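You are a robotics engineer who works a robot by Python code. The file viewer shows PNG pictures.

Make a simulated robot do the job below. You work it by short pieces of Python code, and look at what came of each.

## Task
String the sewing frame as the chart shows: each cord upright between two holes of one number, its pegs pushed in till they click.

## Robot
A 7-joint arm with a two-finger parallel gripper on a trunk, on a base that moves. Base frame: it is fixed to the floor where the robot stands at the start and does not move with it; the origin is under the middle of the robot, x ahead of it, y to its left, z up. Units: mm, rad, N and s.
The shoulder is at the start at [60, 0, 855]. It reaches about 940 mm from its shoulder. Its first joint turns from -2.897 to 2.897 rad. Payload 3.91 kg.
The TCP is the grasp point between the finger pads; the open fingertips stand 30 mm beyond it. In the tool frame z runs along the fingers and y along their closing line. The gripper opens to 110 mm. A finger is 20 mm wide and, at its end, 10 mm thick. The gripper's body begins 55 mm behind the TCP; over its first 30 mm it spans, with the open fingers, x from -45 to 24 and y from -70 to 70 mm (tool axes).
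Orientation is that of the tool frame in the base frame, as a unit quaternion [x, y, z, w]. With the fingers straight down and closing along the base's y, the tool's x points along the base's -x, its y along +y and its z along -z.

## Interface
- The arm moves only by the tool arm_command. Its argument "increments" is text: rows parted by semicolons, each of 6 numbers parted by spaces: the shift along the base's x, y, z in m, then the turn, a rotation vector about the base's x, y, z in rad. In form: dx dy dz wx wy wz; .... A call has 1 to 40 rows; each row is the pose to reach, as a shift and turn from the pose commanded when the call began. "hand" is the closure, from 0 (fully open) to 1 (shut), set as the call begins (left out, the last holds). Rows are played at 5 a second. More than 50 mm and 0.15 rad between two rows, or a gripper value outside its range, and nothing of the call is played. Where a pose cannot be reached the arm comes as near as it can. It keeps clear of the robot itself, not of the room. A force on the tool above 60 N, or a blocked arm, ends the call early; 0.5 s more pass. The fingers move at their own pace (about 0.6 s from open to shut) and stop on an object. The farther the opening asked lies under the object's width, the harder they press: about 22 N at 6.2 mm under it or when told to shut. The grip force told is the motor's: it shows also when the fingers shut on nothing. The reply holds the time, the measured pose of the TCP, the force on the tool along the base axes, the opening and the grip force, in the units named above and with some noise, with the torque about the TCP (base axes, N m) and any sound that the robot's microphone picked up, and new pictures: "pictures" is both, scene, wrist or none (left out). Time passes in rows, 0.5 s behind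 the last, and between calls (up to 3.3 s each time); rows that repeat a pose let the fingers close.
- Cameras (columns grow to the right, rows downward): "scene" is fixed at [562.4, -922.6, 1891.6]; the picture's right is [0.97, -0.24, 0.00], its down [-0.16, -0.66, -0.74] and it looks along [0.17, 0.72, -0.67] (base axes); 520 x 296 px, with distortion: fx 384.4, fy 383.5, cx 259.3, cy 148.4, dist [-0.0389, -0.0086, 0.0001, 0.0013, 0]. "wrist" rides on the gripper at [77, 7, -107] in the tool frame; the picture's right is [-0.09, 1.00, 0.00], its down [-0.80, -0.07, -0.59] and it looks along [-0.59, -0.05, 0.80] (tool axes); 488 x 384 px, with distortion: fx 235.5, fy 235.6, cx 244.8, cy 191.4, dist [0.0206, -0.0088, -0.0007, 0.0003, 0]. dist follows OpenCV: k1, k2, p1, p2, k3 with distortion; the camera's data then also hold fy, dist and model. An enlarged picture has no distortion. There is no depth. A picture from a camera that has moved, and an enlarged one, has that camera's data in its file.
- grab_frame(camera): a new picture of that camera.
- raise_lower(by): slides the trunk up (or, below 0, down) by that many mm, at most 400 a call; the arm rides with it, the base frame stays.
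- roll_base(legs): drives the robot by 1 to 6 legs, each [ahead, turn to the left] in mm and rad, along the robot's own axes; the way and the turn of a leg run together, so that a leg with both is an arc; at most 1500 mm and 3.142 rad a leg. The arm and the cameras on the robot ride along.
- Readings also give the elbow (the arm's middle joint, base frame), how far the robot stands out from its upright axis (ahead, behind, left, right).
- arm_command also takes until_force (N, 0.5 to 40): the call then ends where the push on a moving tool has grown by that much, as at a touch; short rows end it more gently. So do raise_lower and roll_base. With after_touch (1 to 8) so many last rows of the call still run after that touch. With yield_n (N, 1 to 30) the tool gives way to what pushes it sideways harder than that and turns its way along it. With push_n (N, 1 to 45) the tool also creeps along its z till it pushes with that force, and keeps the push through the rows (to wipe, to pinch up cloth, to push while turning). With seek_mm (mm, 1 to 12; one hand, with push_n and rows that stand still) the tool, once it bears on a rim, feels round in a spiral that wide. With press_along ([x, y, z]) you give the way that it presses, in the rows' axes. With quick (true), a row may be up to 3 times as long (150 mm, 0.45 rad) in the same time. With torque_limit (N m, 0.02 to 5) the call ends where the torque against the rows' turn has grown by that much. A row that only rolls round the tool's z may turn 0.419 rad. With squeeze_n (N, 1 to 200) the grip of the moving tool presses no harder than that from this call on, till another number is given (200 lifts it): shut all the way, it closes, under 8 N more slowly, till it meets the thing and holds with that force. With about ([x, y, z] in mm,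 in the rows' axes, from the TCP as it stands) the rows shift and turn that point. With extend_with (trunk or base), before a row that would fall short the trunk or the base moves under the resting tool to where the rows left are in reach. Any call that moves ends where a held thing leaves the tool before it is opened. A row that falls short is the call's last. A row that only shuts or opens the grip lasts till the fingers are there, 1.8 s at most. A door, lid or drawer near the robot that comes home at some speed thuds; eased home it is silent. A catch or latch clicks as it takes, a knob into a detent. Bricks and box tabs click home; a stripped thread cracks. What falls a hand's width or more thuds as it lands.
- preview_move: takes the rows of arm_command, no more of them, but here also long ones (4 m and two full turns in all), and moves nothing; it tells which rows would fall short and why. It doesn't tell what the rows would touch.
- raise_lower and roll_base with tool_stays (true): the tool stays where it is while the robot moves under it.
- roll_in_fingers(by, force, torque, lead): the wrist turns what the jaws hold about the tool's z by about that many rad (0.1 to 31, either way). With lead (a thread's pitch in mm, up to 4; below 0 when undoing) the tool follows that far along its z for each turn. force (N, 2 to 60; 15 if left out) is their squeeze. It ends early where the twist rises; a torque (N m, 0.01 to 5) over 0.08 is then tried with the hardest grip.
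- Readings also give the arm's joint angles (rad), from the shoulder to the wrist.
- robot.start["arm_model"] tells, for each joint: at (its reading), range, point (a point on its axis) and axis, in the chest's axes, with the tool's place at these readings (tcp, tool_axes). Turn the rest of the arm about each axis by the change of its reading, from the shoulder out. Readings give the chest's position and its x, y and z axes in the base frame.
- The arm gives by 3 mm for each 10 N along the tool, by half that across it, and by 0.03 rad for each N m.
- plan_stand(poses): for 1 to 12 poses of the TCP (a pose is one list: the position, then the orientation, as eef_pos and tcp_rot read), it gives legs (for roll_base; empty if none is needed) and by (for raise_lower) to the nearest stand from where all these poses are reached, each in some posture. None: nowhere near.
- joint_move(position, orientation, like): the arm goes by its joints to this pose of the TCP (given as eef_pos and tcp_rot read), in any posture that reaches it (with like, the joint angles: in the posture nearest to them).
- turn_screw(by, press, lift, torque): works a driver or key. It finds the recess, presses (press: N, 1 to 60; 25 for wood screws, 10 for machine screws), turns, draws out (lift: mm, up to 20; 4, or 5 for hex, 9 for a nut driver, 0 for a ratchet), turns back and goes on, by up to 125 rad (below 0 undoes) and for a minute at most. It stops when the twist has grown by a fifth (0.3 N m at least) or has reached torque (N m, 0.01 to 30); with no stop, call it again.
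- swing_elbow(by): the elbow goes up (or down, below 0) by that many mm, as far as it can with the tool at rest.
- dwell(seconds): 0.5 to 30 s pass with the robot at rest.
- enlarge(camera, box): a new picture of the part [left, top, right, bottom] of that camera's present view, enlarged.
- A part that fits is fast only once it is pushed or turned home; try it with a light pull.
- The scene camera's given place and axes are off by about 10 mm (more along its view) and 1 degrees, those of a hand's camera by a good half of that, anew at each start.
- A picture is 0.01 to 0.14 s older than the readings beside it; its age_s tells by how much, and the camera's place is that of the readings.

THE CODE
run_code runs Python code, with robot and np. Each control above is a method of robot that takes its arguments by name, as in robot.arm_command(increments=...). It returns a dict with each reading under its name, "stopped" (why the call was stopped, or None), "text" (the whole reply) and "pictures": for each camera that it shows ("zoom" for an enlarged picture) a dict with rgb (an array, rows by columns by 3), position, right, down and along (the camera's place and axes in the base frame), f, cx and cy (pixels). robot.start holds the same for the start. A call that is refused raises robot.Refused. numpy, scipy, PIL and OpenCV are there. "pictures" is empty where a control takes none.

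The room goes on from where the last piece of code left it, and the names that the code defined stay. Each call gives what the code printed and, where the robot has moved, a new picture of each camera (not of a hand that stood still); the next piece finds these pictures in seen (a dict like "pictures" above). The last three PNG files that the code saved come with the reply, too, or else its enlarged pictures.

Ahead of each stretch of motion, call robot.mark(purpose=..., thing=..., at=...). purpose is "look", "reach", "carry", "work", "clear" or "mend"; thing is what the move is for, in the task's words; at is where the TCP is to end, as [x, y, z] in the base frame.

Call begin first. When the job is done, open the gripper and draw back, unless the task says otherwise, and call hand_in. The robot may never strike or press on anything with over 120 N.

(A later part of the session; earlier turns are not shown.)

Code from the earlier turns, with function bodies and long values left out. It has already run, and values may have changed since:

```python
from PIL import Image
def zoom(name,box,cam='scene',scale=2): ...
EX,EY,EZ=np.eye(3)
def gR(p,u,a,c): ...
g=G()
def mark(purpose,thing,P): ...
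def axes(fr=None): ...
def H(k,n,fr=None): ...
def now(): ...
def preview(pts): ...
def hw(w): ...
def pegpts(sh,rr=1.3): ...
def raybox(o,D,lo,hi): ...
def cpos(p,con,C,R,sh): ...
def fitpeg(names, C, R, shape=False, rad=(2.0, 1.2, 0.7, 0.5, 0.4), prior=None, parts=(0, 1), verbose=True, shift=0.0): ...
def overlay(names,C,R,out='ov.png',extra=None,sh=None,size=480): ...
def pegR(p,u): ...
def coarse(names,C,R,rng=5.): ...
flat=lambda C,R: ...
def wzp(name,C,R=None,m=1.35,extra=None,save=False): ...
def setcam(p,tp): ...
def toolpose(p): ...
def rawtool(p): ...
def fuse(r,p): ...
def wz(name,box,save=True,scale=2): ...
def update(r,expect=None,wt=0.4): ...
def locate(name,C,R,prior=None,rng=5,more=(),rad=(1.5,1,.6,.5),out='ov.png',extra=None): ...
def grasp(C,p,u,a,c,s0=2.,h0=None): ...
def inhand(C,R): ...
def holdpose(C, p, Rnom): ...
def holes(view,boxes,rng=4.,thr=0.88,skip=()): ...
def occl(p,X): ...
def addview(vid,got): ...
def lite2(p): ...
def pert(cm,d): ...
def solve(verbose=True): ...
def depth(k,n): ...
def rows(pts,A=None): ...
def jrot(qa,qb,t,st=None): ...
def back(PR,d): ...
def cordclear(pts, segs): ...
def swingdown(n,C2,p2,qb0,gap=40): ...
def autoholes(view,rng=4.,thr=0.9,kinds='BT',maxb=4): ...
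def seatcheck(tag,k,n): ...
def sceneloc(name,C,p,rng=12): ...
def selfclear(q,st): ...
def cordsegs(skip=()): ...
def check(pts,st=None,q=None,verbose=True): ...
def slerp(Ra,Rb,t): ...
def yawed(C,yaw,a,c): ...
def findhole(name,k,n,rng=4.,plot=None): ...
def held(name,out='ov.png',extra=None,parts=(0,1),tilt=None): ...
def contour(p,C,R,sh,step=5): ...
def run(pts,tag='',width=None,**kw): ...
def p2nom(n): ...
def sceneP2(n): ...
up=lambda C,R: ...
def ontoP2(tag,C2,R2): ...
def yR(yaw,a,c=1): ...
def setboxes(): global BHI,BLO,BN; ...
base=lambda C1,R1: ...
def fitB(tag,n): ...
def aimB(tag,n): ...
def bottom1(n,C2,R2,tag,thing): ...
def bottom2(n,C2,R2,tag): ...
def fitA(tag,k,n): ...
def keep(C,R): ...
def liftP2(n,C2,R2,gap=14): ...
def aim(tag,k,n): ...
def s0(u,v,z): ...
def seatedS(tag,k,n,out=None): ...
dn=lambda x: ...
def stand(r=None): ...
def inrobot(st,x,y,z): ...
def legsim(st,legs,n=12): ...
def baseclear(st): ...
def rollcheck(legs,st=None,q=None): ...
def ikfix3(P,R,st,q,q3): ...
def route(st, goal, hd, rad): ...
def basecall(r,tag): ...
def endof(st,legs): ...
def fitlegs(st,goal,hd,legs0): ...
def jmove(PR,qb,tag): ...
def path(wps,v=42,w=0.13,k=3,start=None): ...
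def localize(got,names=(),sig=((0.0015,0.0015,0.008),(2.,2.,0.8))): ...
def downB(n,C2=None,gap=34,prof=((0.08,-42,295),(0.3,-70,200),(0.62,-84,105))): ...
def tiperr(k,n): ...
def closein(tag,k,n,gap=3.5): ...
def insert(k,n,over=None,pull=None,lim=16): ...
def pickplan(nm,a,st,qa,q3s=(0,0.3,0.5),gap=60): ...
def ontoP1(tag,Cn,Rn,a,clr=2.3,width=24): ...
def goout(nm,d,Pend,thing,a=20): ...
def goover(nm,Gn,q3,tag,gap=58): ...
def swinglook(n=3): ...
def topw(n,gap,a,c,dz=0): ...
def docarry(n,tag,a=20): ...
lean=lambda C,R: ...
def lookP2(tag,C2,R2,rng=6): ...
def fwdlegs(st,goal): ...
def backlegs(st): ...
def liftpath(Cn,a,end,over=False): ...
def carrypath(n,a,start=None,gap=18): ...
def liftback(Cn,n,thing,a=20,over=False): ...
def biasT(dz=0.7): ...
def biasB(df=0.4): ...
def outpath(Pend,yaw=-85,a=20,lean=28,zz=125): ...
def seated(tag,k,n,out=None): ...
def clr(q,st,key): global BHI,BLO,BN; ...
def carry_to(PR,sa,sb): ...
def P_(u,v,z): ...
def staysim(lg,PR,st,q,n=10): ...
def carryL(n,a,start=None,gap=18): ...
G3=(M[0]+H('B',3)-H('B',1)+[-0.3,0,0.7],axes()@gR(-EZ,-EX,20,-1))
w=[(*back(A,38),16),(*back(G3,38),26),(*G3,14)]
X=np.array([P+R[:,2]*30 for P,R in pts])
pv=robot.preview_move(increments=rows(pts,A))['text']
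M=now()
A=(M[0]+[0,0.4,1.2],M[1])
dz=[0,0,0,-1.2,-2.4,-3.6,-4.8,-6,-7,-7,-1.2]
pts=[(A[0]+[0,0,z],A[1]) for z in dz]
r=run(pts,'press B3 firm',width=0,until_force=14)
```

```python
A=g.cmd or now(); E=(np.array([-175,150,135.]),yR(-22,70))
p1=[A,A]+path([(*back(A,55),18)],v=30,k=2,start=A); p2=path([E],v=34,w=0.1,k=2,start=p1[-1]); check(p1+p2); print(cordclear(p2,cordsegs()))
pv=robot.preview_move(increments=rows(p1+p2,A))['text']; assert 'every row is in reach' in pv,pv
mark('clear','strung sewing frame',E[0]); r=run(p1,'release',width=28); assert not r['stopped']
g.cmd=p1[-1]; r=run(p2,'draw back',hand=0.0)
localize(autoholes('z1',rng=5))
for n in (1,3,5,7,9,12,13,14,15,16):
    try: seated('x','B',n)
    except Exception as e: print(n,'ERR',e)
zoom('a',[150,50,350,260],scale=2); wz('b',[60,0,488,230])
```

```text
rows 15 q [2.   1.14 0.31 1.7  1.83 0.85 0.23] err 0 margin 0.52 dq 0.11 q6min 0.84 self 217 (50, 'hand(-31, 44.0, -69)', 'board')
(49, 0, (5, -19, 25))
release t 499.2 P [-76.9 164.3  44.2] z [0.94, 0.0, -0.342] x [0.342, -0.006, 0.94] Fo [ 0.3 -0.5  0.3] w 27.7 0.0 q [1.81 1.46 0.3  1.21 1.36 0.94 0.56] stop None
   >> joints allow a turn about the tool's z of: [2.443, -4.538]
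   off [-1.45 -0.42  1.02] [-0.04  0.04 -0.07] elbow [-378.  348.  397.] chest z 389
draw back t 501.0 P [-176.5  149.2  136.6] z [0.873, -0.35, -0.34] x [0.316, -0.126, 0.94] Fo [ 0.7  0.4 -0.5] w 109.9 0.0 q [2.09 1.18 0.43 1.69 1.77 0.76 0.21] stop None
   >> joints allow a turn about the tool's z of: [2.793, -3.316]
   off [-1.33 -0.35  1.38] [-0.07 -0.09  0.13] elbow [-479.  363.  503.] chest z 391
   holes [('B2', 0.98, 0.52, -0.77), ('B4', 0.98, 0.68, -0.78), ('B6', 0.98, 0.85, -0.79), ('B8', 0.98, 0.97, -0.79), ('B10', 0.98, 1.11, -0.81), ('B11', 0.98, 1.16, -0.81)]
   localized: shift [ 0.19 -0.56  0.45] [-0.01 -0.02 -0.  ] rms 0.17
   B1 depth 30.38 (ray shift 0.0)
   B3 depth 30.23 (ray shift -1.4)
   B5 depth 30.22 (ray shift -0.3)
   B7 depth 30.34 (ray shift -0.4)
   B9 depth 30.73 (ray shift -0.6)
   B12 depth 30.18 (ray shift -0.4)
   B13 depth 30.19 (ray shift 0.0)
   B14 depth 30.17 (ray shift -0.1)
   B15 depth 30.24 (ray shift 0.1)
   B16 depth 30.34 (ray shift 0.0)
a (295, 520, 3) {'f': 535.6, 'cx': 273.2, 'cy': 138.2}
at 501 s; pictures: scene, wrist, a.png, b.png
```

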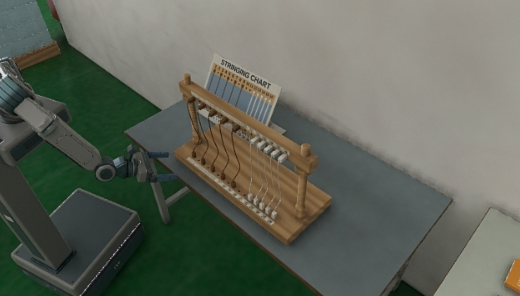

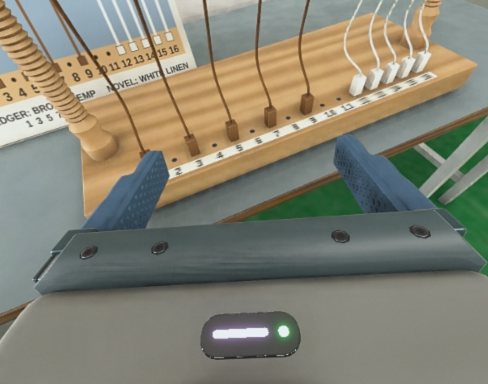

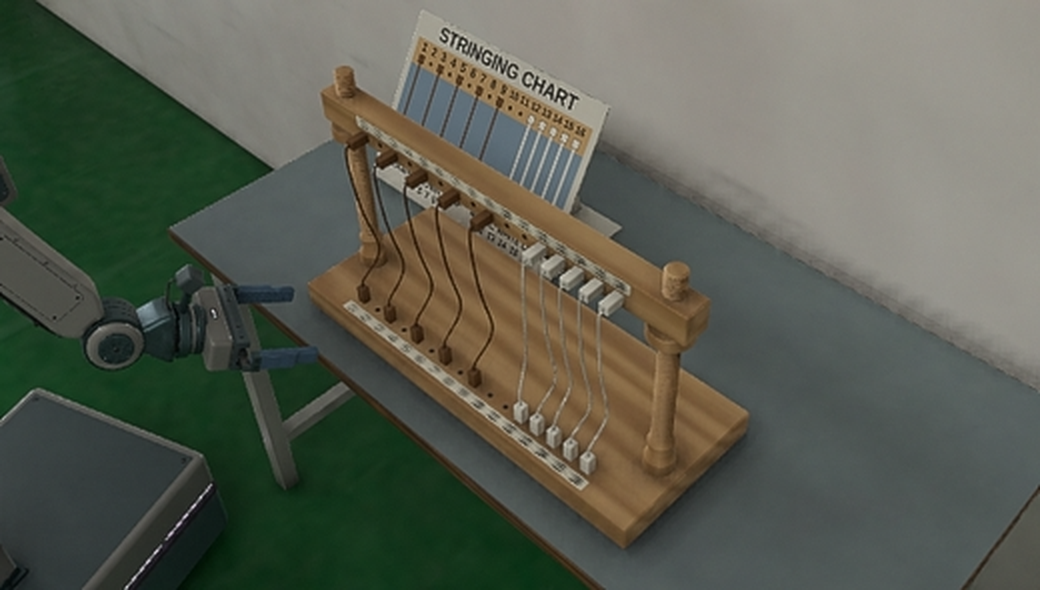

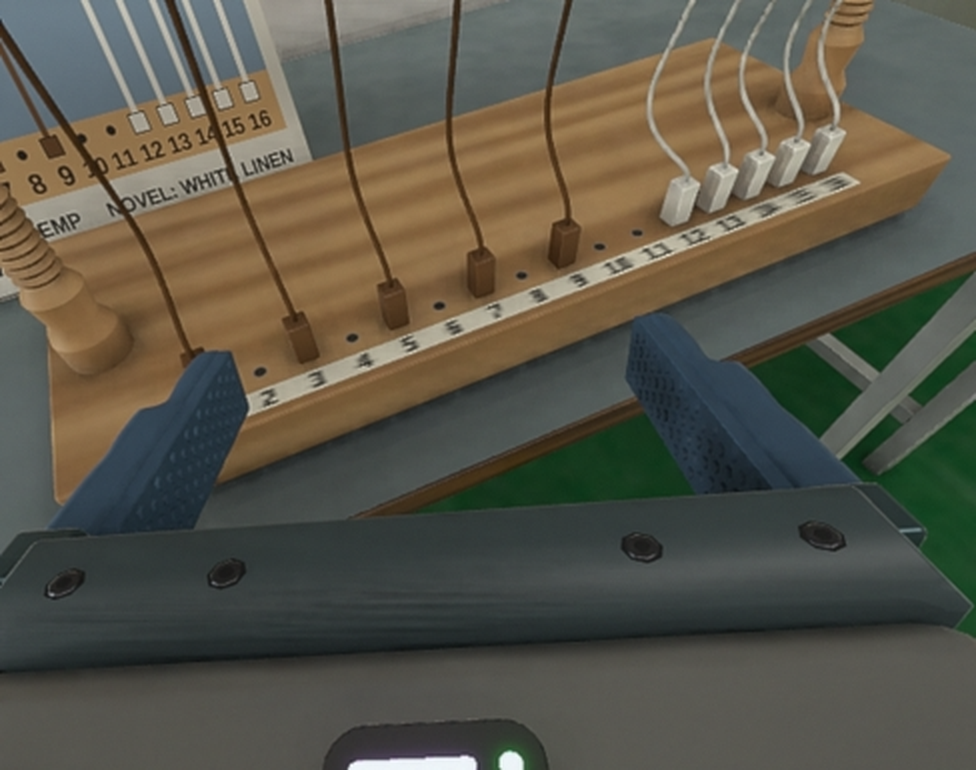

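```python
zoom('a',[215,135,315,228],scale=2)
s0_=np.asarray(robot.start['pictures']['scene']['rgb']).astype(np.uint8); s1_=np.asarray(robot.grab_frame(camera='scene')['pictures']['scene']['rgb']).astype(np.uint8)
Image.fromarray(np.vstack([s0_,s1_])).resize((1040,1184),Image.BICUBIC).save('b.png')
```

```text
a (295, 520, 3) {'f': 1215.0, 'cx': 241.9, 'cy': 42.4}
at 501 s; pictures: a.png, b.png
```

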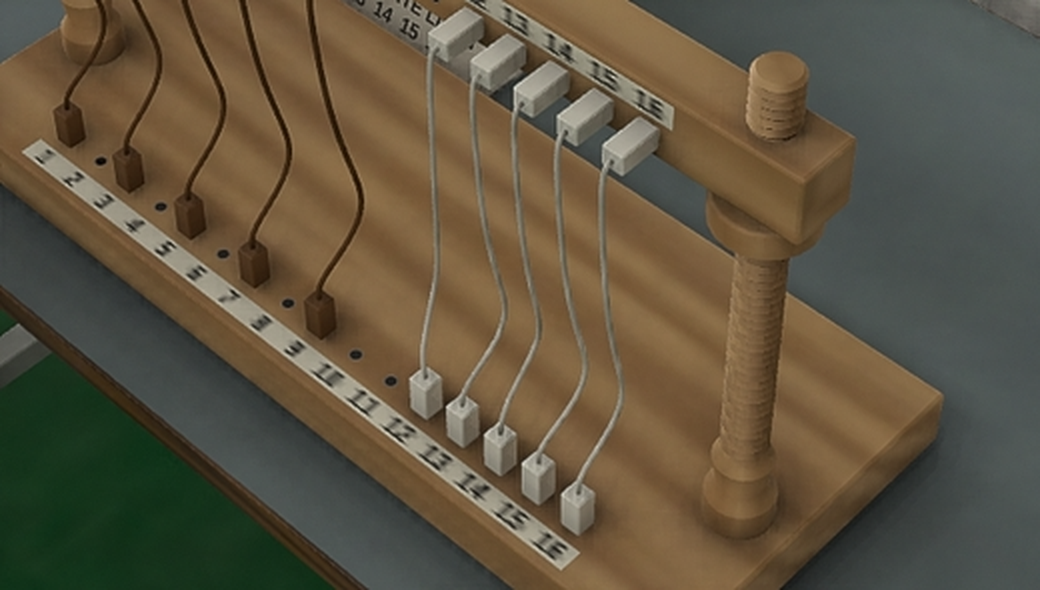

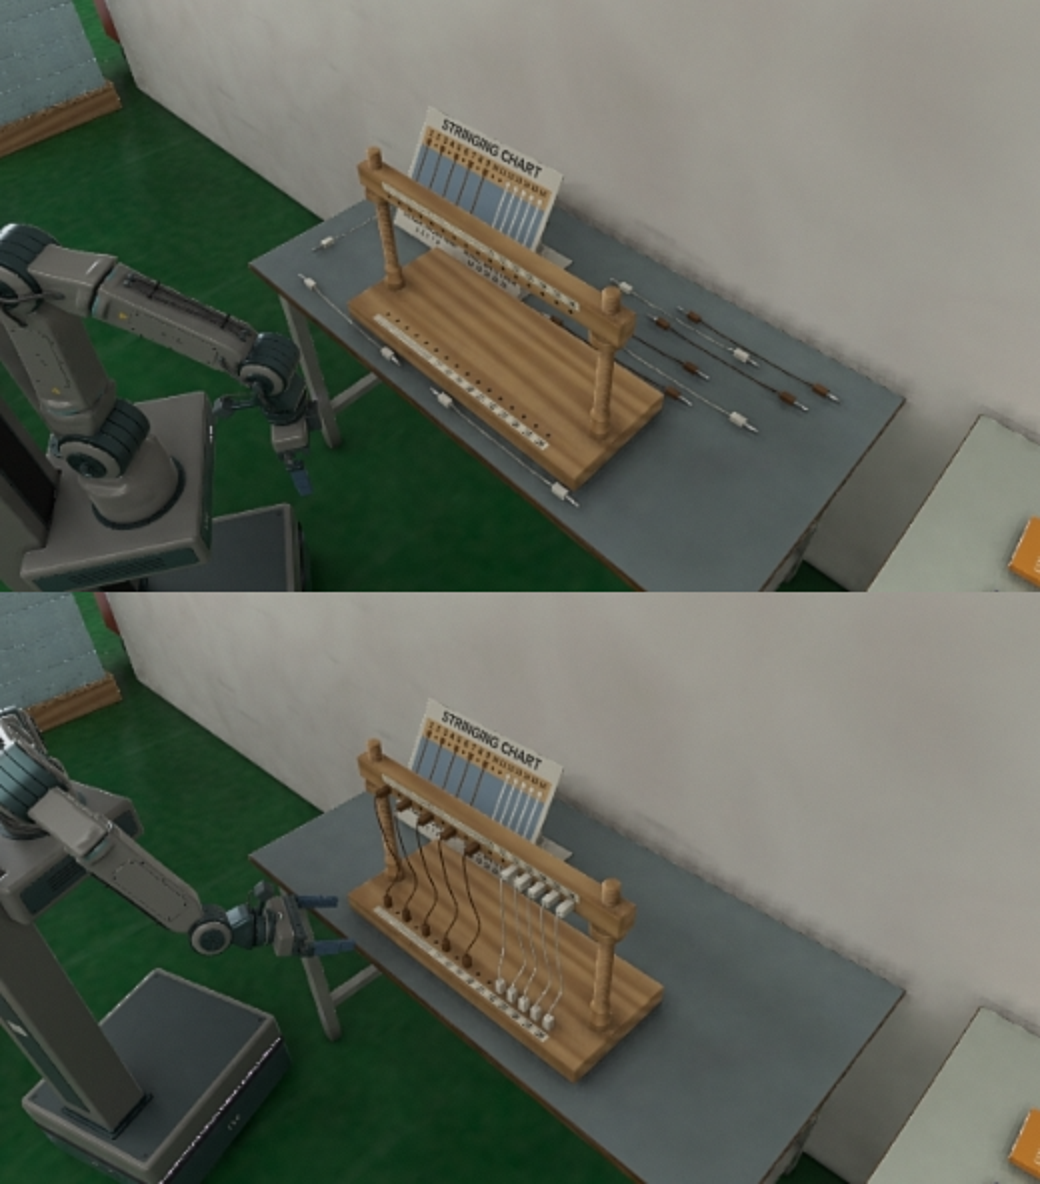

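Request:
hand_in()

```text
Handed in.
```

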